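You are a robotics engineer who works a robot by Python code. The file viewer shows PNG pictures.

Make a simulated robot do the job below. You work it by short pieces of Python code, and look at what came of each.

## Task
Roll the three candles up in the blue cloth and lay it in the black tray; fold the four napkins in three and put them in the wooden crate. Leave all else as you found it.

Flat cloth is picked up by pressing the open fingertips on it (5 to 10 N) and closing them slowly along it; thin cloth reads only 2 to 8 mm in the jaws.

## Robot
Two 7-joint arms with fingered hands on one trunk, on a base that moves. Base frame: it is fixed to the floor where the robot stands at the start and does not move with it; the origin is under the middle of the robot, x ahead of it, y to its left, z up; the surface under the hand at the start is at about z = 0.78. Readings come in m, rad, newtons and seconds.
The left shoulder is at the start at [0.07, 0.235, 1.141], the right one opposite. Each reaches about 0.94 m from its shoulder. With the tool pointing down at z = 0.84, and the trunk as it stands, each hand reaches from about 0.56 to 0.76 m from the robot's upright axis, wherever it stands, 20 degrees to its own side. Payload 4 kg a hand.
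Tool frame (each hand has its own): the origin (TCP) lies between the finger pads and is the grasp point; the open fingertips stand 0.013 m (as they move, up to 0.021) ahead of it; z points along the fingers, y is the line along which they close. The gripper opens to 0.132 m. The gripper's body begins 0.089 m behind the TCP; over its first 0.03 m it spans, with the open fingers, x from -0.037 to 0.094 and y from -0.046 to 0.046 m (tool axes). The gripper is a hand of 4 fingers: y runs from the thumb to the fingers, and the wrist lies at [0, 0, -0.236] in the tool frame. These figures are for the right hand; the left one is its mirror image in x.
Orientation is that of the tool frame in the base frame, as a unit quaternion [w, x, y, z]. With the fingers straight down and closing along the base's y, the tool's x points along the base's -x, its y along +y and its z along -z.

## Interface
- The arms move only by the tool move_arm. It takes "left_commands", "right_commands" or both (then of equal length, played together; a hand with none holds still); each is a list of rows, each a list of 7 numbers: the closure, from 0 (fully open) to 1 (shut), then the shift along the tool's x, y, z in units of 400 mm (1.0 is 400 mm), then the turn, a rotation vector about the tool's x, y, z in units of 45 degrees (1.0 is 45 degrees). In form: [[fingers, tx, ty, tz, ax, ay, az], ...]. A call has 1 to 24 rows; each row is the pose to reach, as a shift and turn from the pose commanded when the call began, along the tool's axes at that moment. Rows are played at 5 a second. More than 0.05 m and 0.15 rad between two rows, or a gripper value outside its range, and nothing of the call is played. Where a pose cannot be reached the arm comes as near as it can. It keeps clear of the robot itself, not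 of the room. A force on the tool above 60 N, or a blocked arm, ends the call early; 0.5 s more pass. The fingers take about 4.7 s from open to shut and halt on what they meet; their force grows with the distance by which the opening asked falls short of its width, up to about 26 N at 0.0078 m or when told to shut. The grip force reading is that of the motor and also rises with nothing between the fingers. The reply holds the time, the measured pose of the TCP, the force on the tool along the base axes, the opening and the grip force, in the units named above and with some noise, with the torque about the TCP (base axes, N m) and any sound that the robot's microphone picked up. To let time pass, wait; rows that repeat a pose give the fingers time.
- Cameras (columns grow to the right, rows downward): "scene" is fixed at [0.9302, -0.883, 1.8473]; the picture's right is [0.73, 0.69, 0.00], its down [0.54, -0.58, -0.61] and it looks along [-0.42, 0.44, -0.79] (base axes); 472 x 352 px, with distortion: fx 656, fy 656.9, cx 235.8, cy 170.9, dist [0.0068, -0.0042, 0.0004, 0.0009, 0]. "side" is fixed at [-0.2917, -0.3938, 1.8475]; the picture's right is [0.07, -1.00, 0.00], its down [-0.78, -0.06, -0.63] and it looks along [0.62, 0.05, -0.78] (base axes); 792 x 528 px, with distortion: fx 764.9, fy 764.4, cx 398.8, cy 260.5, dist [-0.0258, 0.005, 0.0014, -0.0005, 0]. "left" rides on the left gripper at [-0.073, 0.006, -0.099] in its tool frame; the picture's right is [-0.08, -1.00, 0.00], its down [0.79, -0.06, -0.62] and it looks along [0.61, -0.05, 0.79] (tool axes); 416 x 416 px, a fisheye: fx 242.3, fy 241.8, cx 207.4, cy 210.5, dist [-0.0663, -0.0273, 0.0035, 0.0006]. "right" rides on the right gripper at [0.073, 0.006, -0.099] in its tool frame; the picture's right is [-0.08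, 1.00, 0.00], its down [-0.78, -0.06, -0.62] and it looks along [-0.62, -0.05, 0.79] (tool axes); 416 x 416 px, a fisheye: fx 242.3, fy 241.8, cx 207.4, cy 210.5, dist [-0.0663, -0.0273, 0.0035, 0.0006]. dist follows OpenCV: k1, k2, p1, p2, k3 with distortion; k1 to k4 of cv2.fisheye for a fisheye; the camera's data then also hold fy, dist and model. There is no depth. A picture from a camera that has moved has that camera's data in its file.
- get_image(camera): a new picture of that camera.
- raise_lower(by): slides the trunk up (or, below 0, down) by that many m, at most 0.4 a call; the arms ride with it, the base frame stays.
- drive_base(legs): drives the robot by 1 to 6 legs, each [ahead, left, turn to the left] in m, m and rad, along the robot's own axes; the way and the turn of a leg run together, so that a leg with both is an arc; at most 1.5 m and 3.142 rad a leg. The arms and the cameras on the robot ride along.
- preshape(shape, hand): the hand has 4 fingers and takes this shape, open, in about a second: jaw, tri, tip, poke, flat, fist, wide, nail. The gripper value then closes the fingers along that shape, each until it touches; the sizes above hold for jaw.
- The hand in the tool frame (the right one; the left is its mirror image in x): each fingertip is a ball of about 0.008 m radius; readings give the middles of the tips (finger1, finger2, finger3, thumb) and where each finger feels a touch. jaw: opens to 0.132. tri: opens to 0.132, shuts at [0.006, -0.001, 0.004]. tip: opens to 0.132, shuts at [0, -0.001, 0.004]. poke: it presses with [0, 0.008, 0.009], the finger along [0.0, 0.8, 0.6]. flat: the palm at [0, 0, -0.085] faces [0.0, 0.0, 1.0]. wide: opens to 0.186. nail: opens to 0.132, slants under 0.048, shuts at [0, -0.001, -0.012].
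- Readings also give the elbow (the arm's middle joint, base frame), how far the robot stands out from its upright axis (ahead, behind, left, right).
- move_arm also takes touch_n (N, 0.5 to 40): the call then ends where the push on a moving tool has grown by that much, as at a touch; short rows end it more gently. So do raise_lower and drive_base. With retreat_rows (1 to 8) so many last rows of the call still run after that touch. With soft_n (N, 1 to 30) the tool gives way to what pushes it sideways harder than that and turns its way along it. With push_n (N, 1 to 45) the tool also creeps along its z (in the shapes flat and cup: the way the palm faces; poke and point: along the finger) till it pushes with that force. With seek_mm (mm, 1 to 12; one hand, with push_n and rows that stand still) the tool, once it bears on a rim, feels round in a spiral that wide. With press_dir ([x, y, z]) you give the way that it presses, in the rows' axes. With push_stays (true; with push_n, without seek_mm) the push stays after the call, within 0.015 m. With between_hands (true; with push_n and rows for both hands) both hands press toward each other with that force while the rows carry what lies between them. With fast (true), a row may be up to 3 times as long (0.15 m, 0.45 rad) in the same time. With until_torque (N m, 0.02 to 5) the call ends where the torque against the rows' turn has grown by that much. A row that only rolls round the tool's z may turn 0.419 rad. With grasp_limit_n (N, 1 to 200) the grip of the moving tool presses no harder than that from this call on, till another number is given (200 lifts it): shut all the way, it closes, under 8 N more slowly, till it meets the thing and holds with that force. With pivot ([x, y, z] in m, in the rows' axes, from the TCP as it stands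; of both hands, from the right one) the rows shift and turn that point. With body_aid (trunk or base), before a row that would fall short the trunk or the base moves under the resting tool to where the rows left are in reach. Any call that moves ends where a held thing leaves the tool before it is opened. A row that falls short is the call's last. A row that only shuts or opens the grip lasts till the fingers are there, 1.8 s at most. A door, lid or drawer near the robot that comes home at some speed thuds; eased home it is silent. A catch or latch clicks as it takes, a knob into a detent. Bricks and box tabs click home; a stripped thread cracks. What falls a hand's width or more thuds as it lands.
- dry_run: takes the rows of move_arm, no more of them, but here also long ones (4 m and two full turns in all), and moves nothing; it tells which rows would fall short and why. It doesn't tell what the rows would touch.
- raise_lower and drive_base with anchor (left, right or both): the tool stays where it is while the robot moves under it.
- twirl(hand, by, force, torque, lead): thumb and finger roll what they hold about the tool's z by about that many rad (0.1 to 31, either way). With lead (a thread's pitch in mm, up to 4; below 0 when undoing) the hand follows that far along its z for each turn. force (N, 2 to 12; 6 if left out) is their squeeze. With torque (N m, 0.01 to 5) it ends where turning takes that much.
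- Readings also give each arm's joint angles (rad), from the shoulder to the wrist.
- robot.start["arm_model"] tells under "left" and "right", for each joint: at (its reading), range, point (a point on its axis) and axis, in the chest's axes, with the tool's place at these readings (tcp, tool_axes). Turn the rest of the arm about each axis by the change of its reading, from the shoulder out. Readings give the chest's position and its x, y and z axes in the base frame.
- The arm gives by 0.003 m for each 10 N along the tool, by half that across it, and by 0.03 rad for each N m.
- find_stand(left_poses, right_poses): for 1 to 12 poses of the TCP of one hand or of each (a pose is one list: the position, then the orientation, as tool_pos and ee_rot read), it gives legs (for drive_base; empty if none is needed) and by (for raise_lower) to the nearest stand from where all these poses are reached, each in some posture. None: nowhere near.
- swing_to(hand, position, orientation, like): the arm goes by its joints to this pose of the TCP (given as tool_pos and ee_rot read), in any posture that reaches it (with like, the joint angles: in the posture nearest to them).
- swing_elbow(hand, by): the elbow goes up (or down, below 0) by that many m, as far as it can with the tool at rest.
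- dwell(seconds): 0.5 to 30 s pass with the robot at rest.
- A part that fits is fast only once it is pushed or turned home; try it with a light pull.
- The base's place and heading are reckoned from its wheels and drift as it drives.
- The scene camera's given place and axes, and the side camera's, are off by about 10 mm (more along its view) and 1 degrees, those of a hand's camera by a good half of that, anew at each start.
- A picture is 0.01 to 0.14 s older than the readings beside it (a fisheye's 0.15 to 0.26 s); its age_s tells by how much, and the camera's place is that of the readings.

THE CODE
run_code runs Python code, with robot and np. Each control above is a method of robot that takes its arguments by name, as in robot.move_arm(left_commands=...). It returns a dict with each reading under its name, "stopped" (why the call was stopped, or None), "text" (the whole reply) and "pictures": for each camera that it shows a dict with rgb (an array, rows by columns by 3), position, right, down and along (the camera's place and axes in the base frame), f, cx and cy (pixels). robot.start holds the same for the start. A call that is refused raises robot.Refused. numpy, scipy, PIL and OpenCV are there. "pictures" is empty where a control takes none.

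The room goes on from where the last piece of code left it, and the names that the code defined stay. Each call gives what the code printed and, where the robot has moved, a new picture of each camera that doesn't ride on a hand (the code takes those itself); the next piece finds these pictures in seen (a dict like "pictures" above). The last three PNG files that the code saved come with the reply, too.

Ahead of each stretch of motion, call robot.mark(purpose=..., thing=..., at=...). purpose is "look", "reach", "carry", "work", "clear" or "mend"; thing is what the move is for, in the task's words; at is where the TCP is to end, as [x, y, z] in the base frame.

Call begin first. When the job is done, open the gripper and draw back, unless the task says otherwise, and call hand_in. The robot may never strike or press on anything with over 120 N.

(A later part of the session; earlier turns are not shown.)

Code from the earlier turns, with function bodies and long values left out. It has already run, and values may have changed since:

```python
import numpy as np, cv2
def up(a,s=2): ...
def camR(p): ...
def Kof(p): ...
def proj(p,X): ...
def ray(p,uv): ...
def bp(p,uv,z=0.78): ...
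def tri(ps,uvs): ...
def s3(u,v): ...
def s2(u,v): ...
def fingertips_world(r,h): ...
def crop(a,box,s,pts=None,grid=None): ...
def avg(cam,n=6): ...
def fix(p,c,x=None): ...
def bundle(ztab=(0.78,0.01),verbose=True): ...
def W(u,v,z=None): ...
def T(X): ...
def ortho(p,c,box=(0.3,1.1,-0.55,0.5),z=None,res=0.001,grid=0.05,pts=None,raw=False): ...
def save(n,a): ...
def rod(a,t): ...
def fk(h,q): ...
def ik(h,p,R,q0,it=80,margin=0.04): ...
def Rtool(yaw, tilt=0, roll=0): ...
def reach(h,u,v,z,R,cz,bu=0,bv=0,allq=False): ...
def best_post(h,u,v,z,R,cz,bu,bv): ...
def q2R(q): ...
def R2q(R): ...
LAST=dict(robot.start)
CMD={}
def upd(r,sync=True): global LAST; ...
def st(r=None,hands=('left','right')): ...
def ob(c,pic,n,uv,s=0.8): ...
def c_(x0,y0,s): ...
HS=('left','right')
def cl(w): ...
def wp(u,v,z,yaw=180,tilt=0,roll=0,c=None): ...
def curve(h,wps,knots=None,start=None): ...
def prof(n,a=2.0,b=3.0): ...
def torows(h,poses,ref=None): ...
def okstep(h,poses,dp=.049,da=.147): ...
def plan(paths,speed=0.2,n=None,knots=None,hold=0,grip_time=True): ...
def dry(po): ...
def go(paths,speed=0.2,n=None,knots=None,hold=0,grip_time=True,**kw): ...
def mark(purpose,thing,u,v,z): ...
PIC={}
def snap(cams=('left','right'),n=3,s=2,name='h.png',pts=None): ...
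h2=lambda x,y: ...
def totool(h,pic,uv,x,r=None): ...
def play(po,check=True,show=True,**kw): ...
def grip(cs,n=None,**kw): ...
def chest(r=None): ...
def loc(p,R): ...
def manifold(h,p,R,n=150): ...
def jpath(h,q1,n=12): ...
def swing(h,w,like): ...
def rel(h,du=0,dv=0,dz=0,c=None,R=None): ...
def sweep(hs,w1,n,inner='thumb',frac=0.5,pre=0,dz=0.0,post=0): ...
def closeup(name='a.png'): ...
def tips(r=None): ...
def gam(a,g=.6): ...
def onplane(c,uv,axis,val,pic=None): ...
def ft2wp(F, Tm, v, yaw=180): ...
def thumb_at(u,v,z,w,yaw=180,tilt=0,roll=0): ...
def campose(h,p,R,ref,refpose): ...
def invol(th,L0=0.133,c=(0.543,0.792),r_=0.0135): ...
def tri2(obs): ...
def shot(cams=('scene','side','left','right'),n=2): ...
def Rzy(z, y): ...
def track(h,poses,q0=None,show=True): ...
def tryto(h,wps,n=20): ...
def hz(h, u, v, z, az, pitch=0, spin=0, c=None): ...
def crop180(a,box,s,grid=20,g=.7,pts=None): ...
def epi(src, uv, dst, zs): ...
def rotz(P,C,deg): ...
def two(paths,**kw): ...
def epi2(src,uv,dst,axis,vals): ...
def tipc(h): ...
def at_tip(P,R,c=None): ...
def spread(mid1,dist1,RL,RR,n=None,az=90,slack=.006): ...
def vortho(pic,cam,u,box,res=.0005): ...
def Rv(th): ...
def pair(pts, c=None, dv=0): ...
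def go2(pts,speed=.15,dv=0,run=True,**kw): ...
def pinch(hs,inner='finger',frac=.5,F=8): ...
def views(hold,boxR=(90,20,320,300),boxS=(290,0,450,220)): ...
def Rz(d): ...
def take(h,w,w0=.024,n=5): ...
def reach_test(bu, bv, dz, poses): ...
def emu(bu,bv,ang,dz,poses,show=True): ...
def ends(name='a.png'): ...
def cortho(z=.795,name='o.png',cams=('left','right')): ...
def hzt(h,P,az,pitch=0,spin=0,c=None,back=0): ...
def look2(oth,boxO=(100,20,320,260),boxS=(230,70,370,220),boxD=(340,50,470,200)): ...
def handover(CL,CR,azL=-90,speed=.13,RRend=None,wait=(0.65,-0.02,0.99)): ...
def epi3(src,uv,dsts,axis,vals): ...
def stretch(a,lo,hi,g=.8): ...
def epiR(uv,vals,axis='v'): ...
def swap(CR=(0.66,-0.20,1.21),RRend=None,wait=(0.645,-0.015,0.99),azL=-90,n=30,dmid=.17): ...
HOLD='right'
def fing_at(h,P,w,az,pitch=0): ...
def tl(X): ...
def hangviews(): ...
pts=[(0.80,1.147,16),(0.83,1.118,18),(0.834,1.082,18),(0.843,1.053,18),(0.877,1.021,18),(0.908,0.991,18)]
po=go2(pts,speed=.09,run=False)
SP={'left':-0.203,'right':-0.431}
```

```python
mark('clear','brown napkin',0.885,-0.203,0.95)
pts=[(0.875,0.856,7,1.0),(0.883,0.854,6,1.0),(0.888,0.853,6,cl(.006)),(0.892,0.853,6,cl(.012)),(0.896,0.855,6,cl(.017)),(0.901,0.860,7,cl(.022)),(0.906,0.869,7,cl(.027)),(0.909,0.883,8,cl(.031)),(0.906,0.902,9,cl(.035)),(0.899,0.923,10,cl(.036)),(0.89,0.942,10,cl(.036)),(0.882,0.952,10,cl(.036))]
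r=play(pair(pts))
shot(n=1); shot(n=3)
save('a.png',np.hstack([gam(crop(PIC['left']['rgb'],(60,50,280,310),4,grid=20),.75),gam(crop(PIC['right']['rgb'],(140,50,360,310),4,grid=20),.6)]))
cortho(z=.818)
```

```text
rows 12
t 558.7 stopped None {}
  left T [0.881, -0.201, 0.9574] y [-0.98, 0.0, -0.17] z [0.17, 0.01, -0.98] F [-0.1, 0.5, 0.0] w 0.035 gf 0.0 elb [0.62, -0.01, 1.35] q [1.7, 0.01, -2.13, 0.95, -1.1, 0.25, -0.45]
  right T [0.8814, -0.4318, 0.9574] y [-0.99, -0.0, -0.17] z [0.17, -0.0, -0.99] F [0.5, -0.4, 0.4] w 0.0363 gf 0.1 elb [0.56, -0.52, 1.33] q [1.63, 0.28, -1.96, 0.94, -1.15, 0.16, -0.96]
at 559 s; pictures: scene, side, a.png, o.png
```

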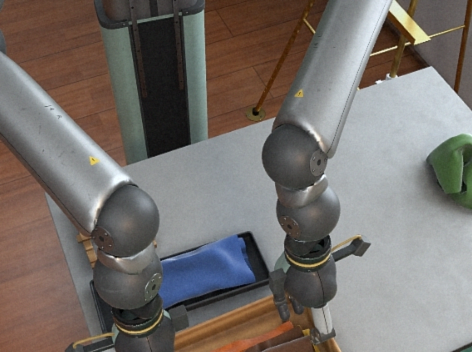

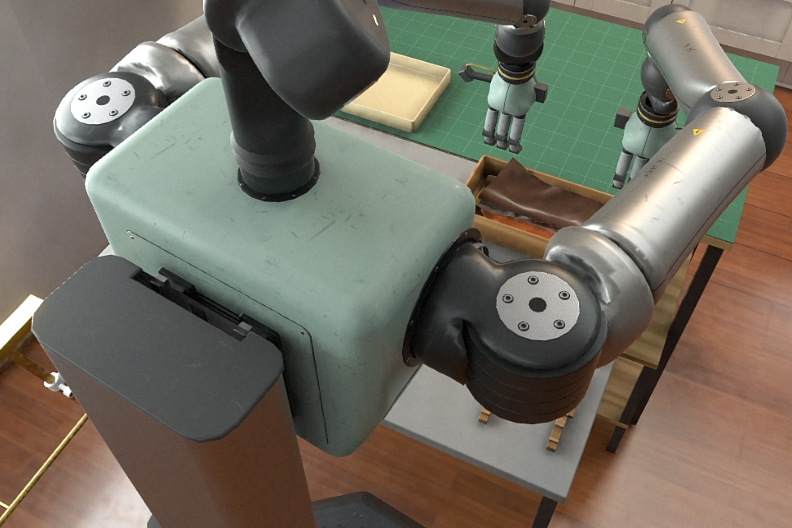

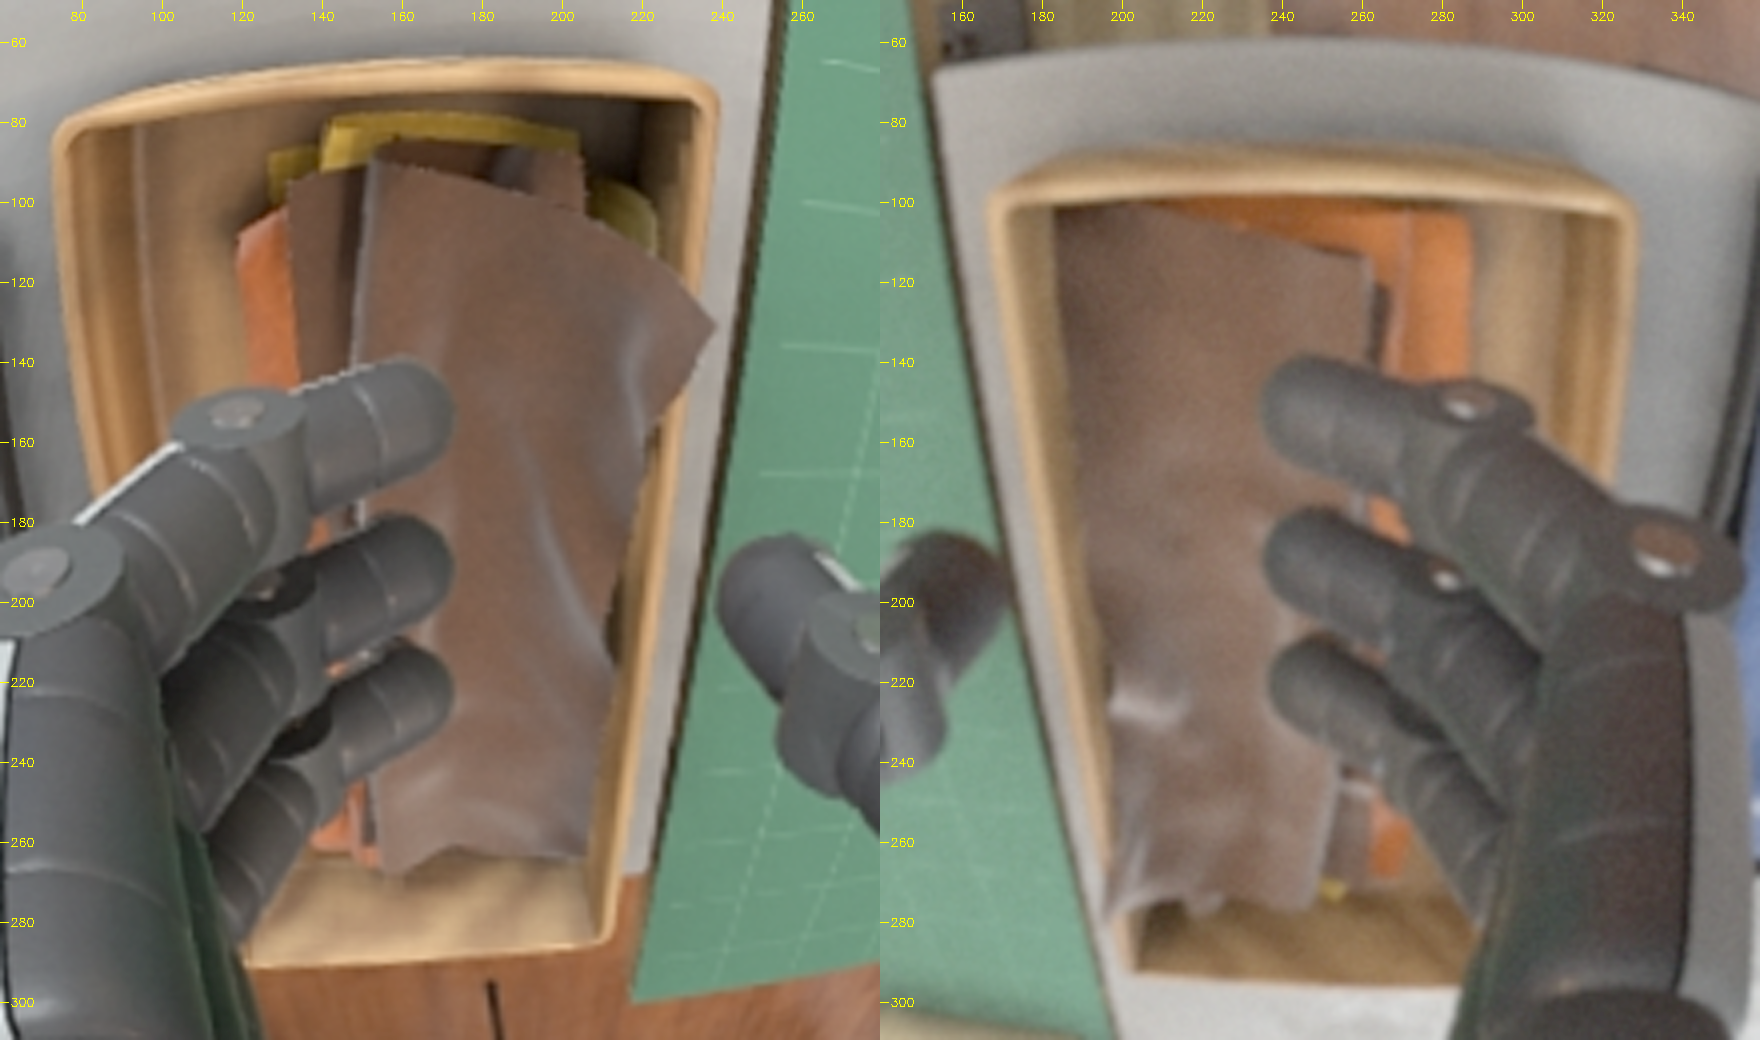

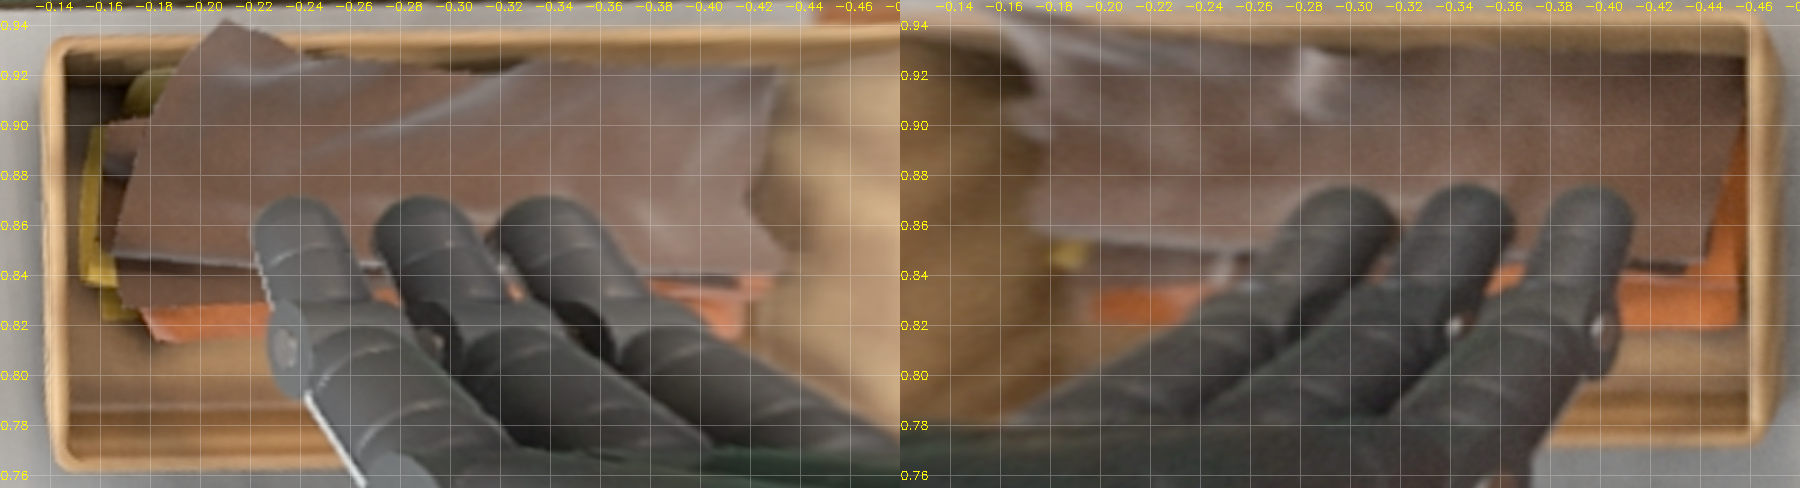

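```python
import inspect
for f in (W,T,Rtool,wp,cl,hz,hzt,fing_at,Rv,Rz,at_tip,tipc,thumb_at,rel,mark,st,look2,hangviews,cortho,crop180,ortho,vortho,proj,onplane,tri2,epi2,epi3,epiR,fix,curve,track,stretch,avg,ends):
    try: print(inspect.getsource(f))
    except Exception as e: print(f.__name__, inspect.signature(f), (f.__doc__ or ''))
shot(n=1); shot(n=3)
save('a.png',np.hstack([up(gam(PIC['left']['rgb']),2),up(gam(PIC['right']['rgb']),2)]))
save('b.png',up(PIC['scene']['rgb'],3))
save('c.png',up(PIC['side']['rgb'],2))
```

```text
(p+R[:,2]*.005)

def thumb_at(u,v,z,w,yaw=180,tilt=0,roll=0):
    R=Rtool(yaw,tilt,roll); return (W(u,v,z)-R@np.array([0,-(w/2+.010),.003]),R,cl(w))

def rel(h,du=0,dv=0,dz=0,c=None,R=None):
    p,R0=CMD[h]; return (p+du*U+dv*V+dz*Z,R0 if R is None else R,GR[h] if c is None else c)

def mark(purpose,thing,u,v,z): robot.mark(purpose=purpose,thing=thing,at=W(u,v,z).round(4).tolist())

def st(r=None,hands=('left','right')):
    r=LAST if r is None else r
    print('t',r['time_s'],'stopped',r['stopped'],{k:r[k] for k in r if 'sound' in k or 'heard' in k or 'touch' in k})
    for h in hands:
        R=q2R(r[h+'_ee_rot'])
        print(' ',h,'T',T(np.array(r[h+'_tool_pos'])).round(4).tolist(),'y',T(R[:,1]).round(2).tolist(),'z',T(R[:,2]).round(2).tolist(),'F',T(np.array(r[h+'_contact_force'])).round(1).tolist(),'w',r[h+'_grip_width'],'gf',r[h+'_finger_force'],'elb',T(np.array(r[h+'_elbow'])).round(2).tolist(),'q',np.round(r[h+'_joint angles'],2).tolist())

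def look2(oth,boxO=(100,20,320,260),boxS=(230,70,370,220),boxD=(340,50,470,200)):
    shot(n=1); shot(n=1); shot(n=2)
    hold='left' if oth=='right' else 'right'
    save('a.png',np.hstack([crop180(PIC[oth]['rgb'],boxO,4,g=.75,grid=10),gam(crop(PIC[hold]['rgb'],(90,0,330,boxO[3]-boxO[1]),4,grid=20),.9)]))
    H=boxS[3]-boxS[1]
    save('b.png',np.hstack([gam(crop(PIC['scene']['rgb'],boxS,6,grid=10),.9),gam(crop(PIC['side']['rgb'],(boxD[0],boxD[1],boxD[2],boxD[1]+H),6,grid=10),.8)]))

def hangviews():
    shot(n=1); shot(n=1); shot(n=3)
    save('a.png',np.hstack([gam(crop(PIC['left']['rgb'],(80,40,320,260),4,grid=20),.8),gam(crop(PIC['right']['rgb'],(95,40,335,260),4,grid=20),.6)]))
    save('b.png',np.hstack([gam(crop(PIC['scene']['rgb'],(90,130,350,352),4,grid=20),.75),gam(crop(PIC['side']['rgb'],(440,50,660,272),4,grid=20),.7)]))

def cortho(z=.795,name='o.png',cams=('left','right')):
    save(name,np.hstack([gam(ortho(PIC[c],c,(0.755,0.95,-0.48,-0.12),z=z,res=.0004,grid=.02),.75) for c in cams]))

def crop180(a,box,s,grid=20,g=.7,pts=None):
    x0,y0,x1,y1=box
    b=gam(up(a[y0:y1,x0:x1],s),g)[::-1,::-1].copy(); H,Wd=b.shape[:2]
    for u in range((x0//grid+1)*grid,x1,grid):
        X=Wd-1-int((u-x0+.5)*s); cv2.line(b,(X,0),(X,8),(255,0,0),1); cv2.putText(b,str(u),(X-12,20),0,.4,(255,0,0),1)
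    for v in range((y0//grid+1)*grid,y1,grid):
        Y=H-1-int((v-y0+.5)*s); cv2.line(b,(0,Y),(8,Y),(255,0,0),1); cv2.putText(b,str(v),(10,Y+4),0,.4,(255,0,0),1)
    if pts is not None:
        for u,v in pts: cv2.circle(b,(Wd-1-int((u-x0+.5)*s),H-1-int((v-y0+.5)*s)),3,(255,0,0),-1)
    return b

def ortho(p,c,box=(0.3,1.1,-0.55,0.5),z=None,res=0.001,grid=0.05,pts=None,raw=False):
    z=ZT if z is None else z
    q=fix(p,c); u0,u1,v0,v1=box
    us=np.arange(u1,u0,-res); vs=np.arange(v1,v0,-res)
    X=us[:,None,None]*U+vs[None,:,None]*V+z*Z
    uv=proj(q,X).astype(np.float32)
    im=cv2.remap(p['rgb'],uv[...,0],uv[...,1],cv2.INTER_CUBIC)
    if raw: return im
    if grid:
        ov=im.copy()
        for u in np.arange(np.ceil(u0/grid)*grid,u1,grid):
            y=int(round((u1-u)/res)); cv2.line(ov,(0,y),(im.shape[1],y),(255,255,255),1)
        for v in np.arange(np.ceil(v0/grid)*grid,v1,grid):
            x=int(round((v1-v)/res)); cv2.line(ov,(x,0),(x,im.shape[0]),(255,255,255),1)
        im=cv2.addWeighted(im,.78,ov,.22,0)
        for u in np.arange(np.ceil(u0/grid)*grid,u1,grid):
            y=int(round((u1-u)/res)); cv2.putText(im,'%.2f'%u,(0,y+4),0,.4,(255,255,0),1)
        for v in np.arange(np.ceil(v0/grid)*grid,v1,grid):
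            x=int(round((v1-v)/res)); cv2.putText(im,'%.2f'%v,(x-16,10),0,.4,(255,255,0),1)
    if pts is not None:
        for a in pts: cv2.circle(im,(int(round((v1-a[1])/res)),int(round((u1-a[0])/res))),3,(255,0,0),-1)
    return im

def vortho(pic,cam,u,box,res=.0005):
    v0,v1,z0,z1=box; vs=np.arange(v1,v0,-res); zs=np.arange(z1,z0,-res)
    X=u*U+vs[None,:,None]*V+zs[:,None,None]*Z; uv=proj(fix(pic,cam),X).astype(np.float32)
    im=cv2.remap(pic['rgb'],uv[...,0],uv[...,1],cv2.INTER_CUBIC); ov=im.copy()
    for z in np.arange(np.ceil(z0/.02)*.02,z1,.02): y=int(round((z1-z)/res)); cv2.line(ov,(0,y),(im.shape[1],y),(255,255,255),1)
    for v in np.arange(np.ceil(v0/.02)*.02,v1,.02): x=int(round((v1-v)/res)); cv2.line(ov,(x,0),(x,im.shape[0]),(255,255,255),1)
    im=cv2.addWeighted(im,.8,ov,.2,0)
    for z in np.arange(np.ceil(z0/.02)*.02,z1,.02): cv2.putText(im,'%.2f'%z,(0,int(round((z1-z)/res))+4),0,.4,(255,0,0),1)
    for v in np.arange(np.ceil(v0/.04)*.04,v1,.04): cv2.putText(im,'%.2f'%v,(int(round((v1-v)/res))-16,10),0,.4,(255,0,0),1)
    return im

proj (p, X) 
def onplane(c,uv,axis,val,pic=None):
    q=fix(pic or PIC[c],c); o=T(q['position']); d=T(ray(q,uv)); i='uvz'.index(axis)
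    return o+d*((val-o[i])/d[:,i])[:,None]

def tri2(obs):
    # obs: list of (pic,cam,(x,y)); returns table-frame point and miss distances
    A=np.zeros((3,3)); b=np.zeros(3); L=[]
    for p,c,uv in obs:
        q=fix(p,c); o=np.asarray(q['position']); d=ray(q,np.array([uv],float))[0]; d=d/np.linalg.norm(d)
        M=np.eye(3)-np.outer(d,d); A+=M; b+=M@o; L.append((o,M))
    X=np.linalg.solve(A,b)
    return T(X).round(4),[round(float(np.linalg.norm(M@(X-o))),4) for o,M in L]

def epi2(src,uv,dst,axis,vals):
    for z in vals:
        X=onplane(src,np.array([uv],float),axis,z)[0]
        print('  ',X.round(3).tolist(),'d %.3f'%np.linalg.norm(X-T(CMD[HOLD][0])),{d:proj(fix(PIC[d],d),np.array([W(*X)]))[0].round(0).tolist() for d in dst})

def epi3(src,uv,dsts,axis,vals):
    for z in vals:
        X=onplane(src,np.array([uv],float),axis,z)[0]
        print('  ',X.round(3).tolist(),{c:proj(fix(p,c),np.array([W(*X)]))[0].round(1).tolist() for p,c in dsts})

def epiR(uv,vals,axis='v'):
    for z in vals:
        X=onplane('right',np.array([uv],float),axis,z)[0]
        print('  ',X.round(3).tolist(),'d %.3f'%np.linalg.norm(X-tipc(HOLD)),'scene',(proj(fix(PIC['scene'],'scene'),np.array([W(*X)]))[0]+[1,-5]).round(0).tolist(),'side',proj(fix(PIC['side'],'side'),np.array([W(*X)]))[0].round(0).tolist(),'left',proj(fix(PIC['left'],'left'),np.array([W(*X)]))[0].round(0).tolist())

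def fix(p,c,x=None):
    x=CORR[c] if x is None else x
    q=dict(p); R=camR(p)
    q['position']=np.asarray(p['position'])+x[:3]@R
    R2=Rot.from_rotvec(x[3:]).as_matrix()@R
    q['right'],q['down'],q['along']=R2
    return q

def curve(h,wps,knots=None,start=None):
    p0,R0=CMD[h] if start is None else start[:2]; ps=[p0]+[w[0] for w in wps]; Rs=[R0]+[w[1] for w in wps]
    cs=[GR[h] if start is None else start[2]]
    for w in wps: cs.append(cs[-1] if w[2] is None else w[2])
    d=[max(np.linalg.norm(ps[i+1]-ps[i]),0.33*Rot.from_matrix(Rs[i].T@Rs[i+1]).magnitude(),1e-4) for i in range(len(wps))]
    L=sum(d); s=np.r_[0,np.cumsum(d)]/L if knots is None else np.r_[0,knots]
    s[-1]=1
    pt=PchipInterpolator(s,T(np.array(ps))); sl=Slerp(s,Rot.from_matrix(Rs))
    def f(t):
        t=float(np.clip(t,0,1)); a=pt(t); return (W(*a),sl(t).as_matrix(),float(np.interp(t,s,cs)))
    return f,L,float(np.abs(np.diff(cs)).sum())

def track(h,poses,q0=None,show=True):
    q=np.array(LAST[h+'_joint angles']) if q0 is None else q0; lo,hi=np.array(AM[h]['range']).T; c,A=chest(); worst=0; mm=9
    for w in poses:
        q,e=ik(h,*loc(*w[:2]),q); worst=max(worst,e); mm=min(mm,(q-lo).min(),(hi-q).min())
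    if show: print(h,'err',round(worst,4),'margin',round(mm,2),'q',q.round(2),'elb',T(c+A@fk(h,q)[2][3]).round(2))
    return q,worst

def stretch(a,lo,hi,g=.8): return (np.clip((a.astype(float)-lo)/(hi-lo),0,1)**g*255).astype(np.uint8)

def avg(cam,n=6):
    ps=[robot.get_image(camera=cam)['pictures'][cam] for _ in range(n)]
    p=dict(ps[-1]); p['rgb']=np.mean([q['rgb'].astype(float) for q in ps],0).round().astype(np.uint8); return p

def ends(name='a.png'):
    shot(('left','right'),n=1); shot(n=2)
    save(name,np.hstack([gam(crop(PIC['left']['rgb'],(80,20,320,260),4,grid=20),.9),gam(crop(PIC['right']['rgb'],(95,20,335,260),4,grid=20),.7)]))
at 559 s; pictures: a.png, b.png, c.png
```

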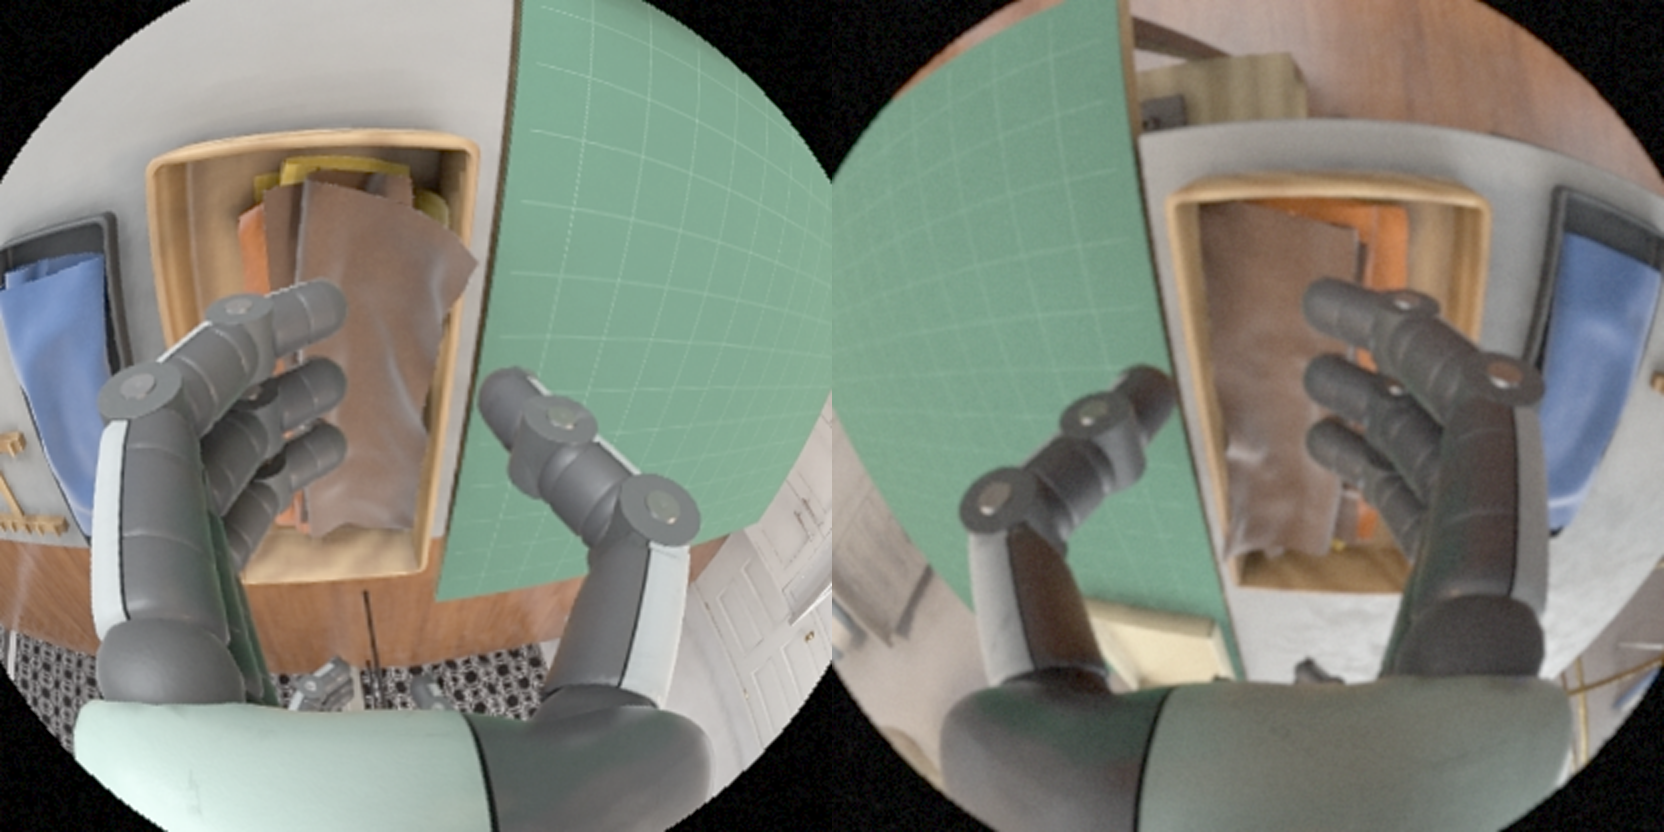

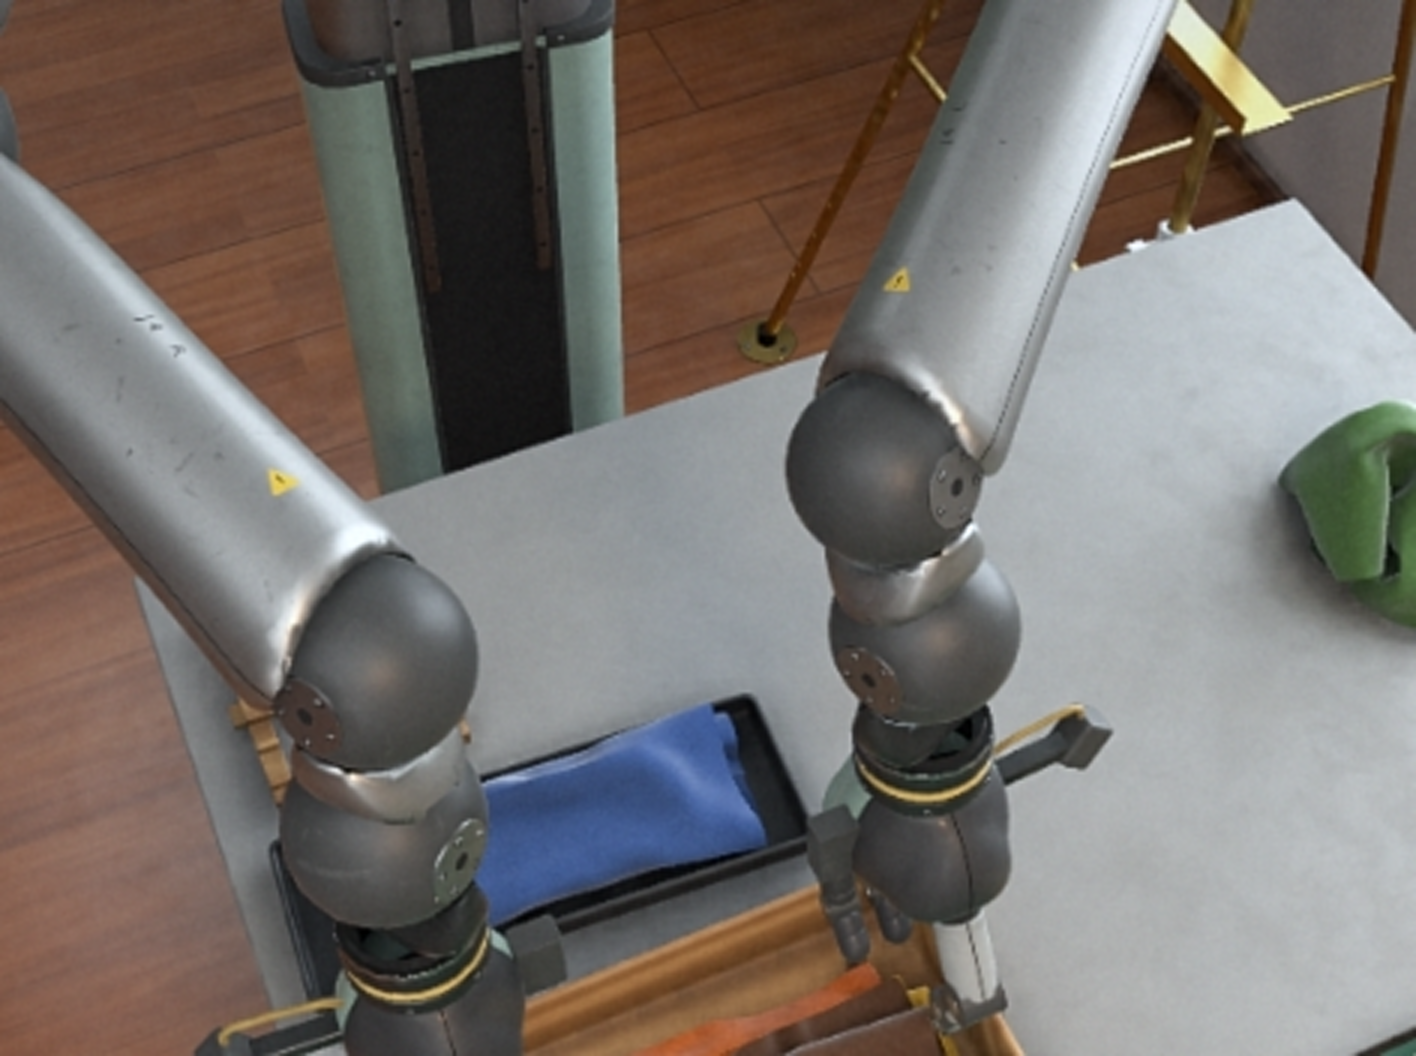

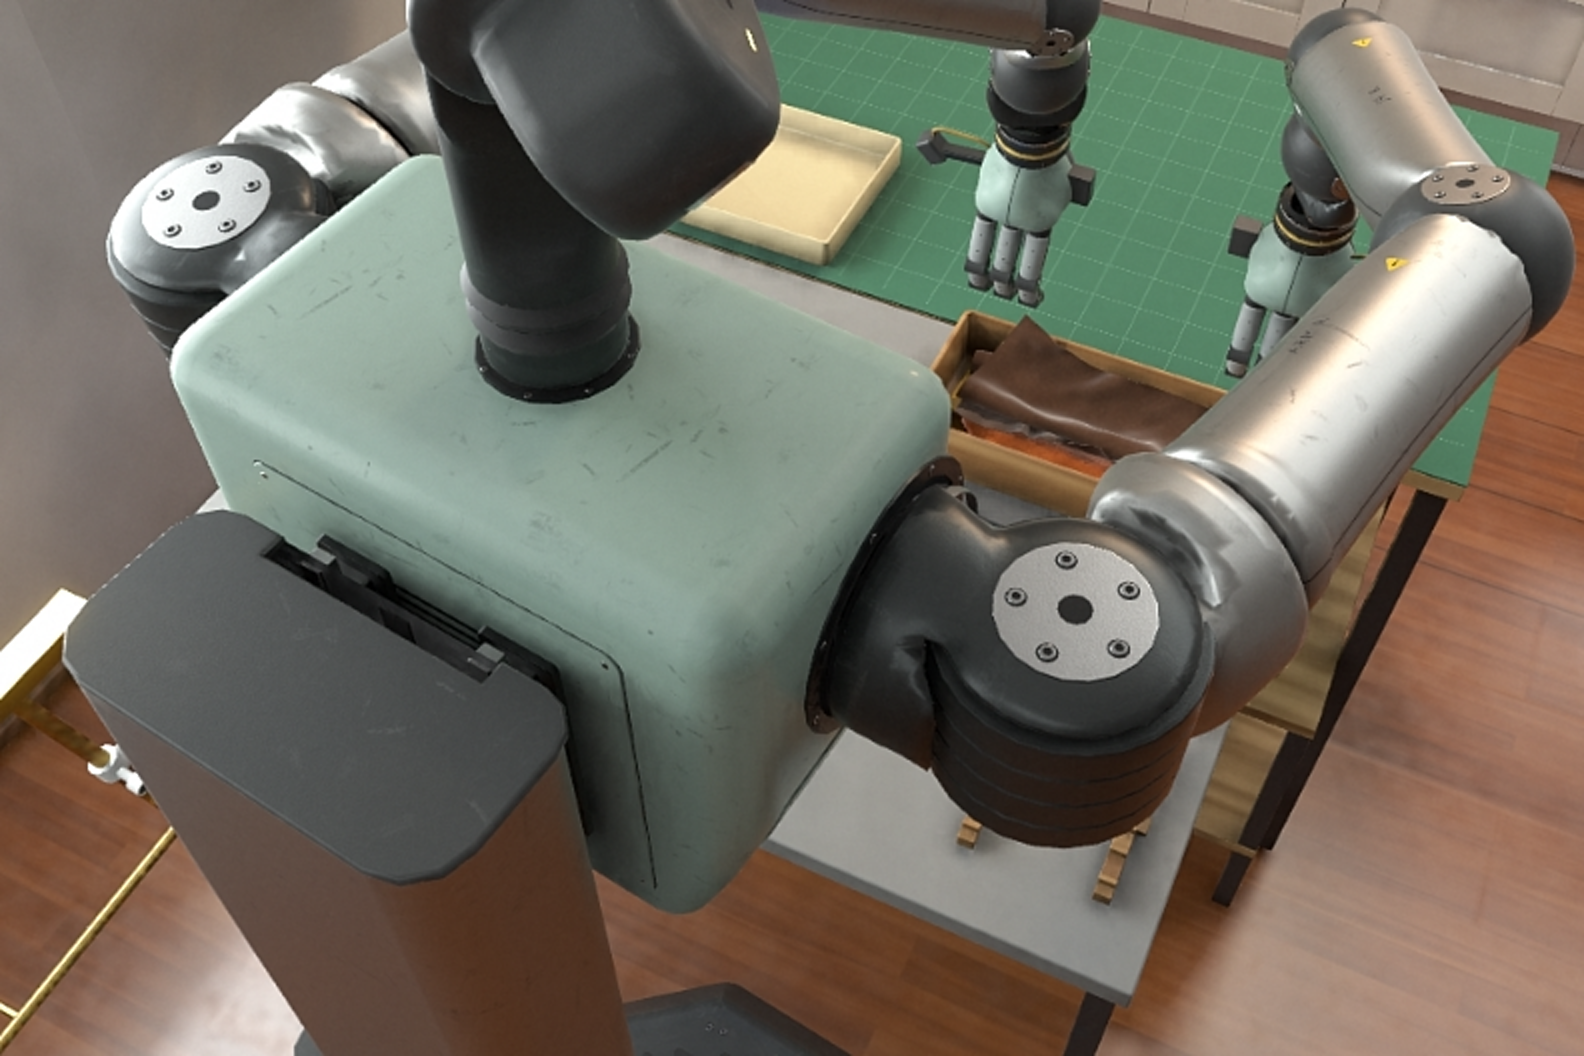

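```python
cortho(.818,'a.png')
save('b.png',np.hstack([gam(crop(PIC['left']['rgb'],(100,60,260,280),5,grid=10),.7),gam(crop(PIC['side']['rgb'],(460,140,640,250),5,grid=10)[:550],.6).repeat(2,0)[:1100]]))
save('c.png',gam(crop(PIC['side']['rgb'],(460,140,640,260),9,grid=10),.6))
print(tri2([(PIC['left'],'left',(238,131)),(PIC['side'],'side',(513,157))]))
print(SP,HOLD); st()
```

```text
(array([ 0.9274, -0.1957,  0.8606]), [0.0006, 0.0006])
{'left': -0.203, 'right': -0.431} right
t 558.7 stopped None {}
  left T [0.881, -0.201, 0.9574] y [-0.98, 0.0, -0.17] z [0.17, 0.01, -0.98] F [-0.1, 0.5, 0.0] w 0.035 gf 0.0 elb [0.62, -0.01, 1.35] q [1.7, 0.01, -2.13, 0.95, -1.1, 0.25, -0.45]
  right T [0.8814, -0.4318, 0.9574] y [-0.99, -0.0, -0.17] z [0.17, -0.0, -0.99] F [0.5, -0.4, 0.4] w 0.0363 gf 0.1 elb [0.56, -0.52, 1.33] q [1.63, 0.28, -1.96, 0.94, -1.15, 0.16, -0.96]
at 559 s; pictures: a.png, b.png, c.png
```

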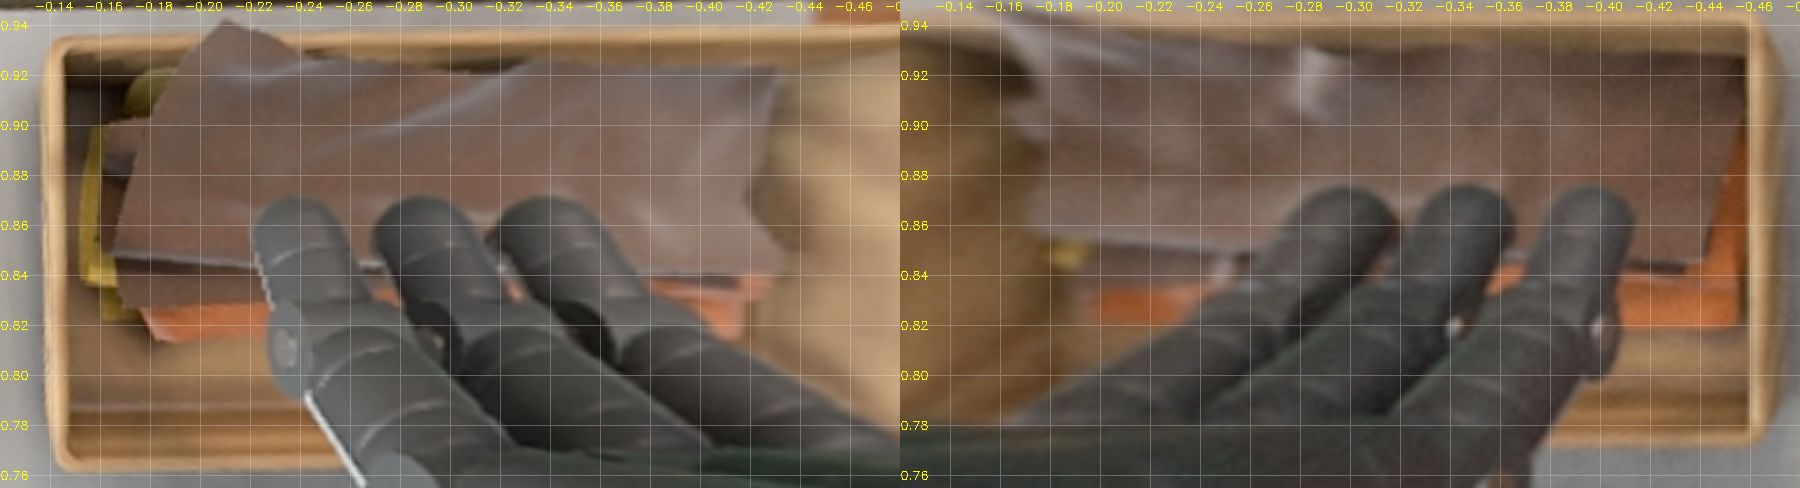

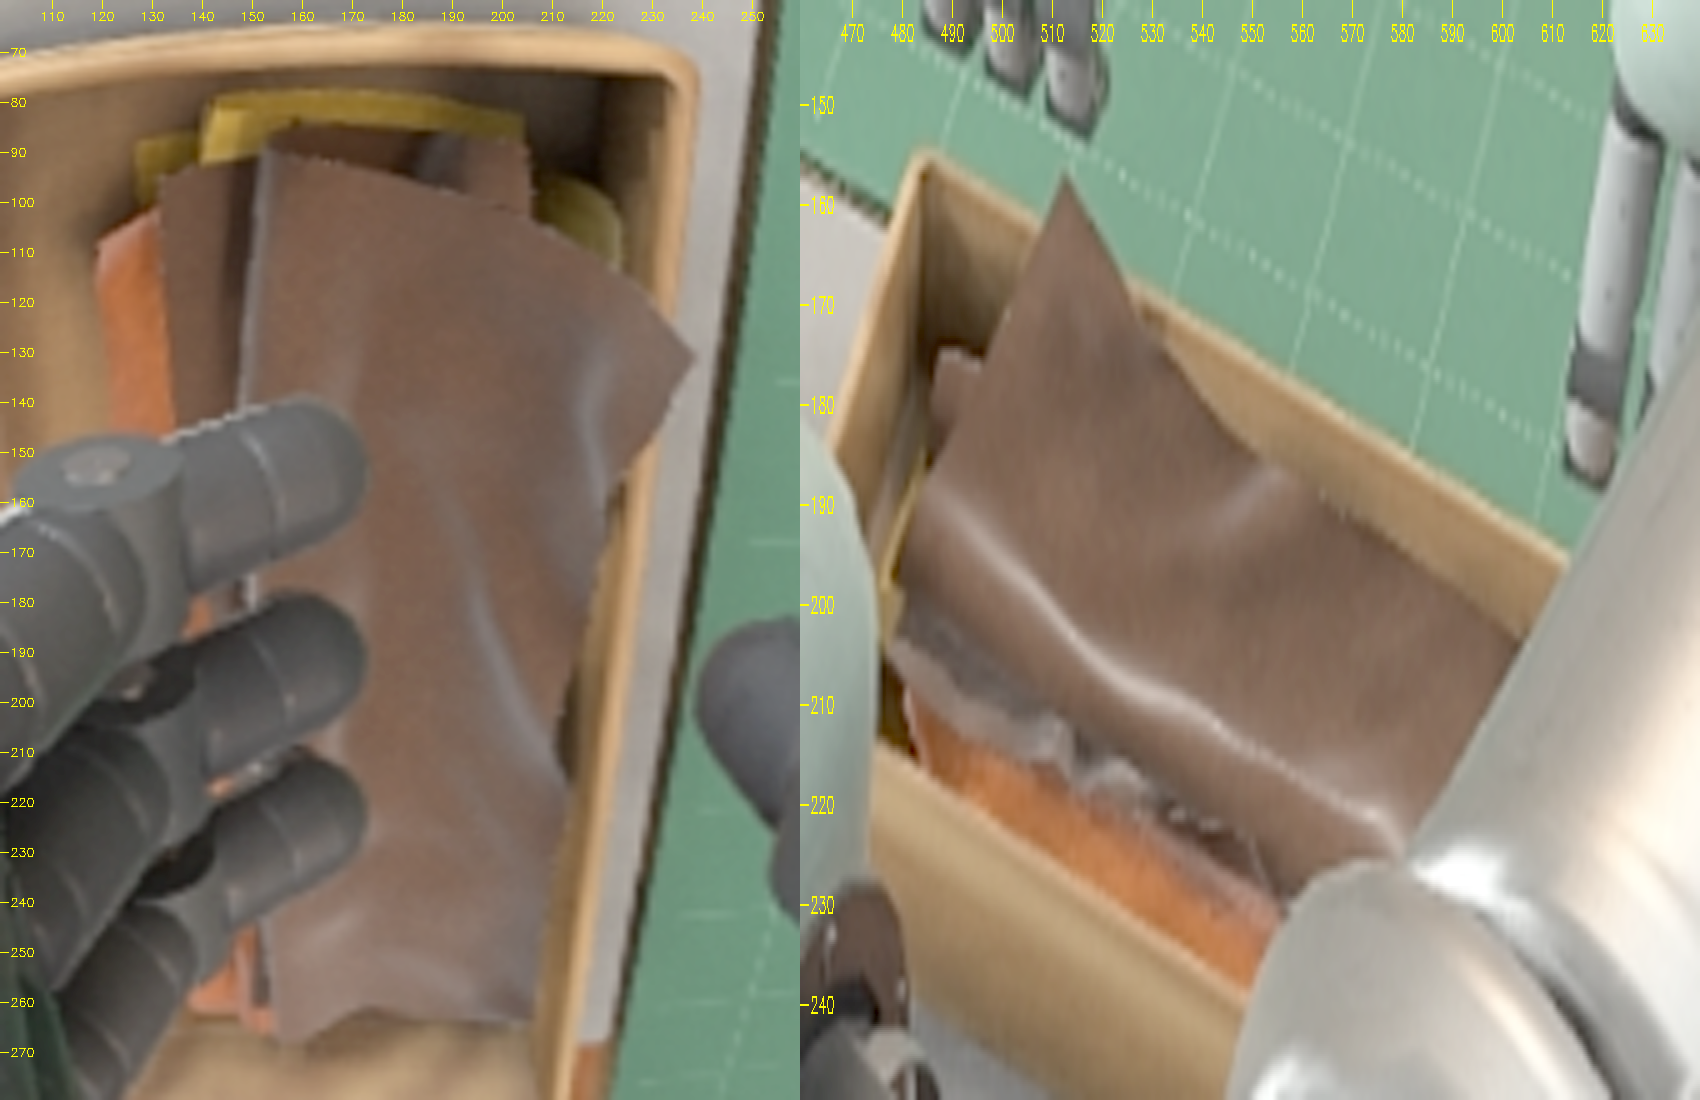

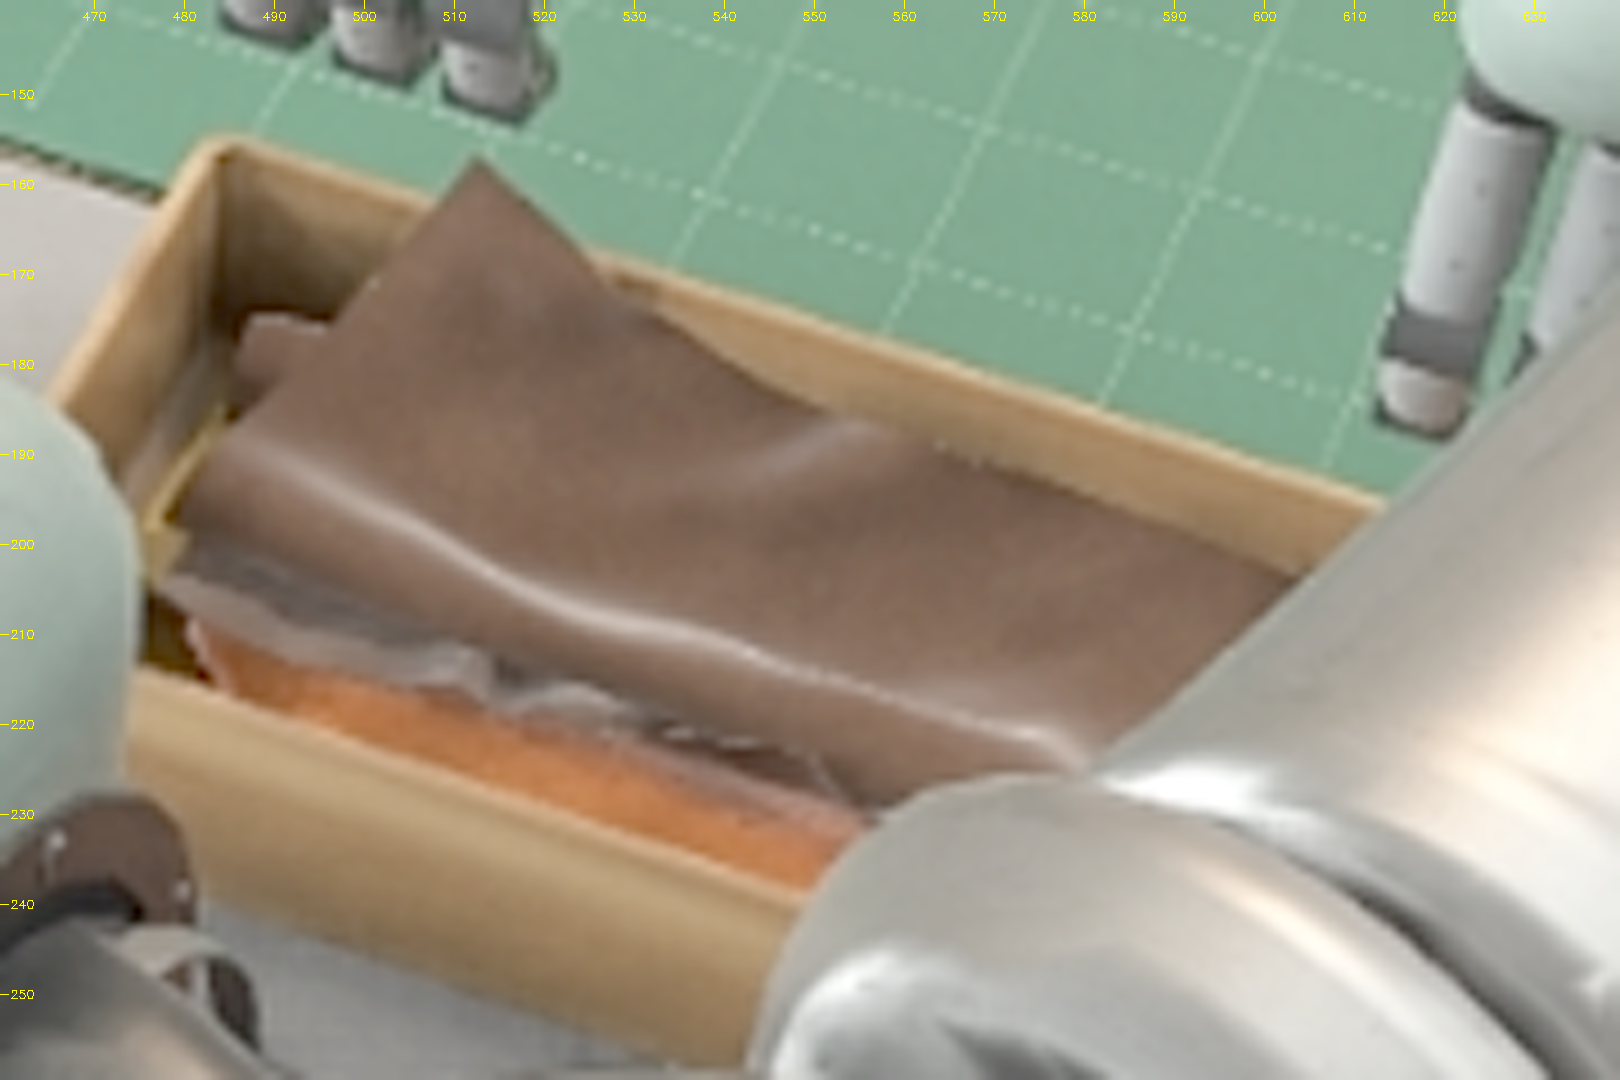

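```python
RM=Rv(17)@Rtool(180)
def ftip(u,v,z,w=.012,R=None):
    R=RM if R is None else R
    return (W(u,v,z)-R@np.array([0,w/2+.008,.005]),R,cl(w))
mark('mend','brown napkin',0.884,-0.207,0.83)
r=go({'left':[ftip(0.871,-0.207,0.845)],'right':[ftip(0.871,-0.395,0.845)]},speed=.13)
po={h:[ftip(0.871,v,z) for z in np.arange(0.841,0.806,-.004)] for h,v in (('left',-0.207),('right',-0.395))}
r=play(po,touch_n=2,check=False)
print({h:T(np.array(list(fingertips_world(LAST,h).values()) if isinstance(fingertips_world(LAST,h),dict) else fingertips_world(LAST,h))).round(3).tolist() for h in HS})
shot(n=1); shot(n=2)
save('a.png',np.hstack([up(gam(PIC['left']['rgb']),2),up(gam(PIC['right']['rgb']),2)]))
save('c.png',gam(crop(PIC['side']['rgb'],(460,120,640,260),8,grid=10),.6))
```

```text
rows 7
t 561.3 stopped None {}
  left T [0.8832, -0.2049, 0.8539] y [-0.96, -0.0, -0.29] z [0.29, 0.0, -0.96] F [0.0, 0.4, -0.2] w 0.0127 gf 0.0 elb [0.62, -0.02, 1.29] q [1.51, -0.0, -2.17, 0.93, -0.91, 0.02, -0.41]
  right T [0.8836, -0.3959, 0.8545] y [-0.96, -0.01, -0.29] z [0.29, -0.0, -0.96] F [0.9, -0.4, 0.9] w 0.013 gf 0.0 elb [0.56, -0.52, 1.27] q [1.45, 0.25, -1.97, 0.96, -0.92, -0.05, -0.91]
rows 9
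t 563.6 stopped None {}
  left T [0.8833, -0.2039, 0.818] y [-0.96, 0.0, -0.29] z [0.29, 0.01, -0.96] F [-0.3, -0.1, 0.0] w 0.013 gf 0.1 elb [0.61, -0.03, 1.26] q [1.43, -0.05, -2.21, 0.82, -0.87, 0.02, -0.44]
  right T [0.8838, -0.3954, 0.8182] y [-0.96, -0.01, -0.29] z [0.29, -0.0, -0.96] F [0.8, -0.3, 0.8] w 0.0112 gf 0.0 elb [0.56, -0.5, 1.25] q [1.38, 0.21, -1.99, 0.86, -0.86, -0.04, -0.94]
{'left': [[0.871, -0.18, 0.809], [0.871, -0.203, 0.808], [0.871, -0.227, 0.809], [0.899, -0.204, 0.82]], 'right': [[0.872, -0.418, 0.81], [0.872, -0.396, 0.809], [0.872, -0.373, 0.809], [0.901, -0.395, 0.82]]}
at 564 s; pictures: scene, side, a.png, c.png
```

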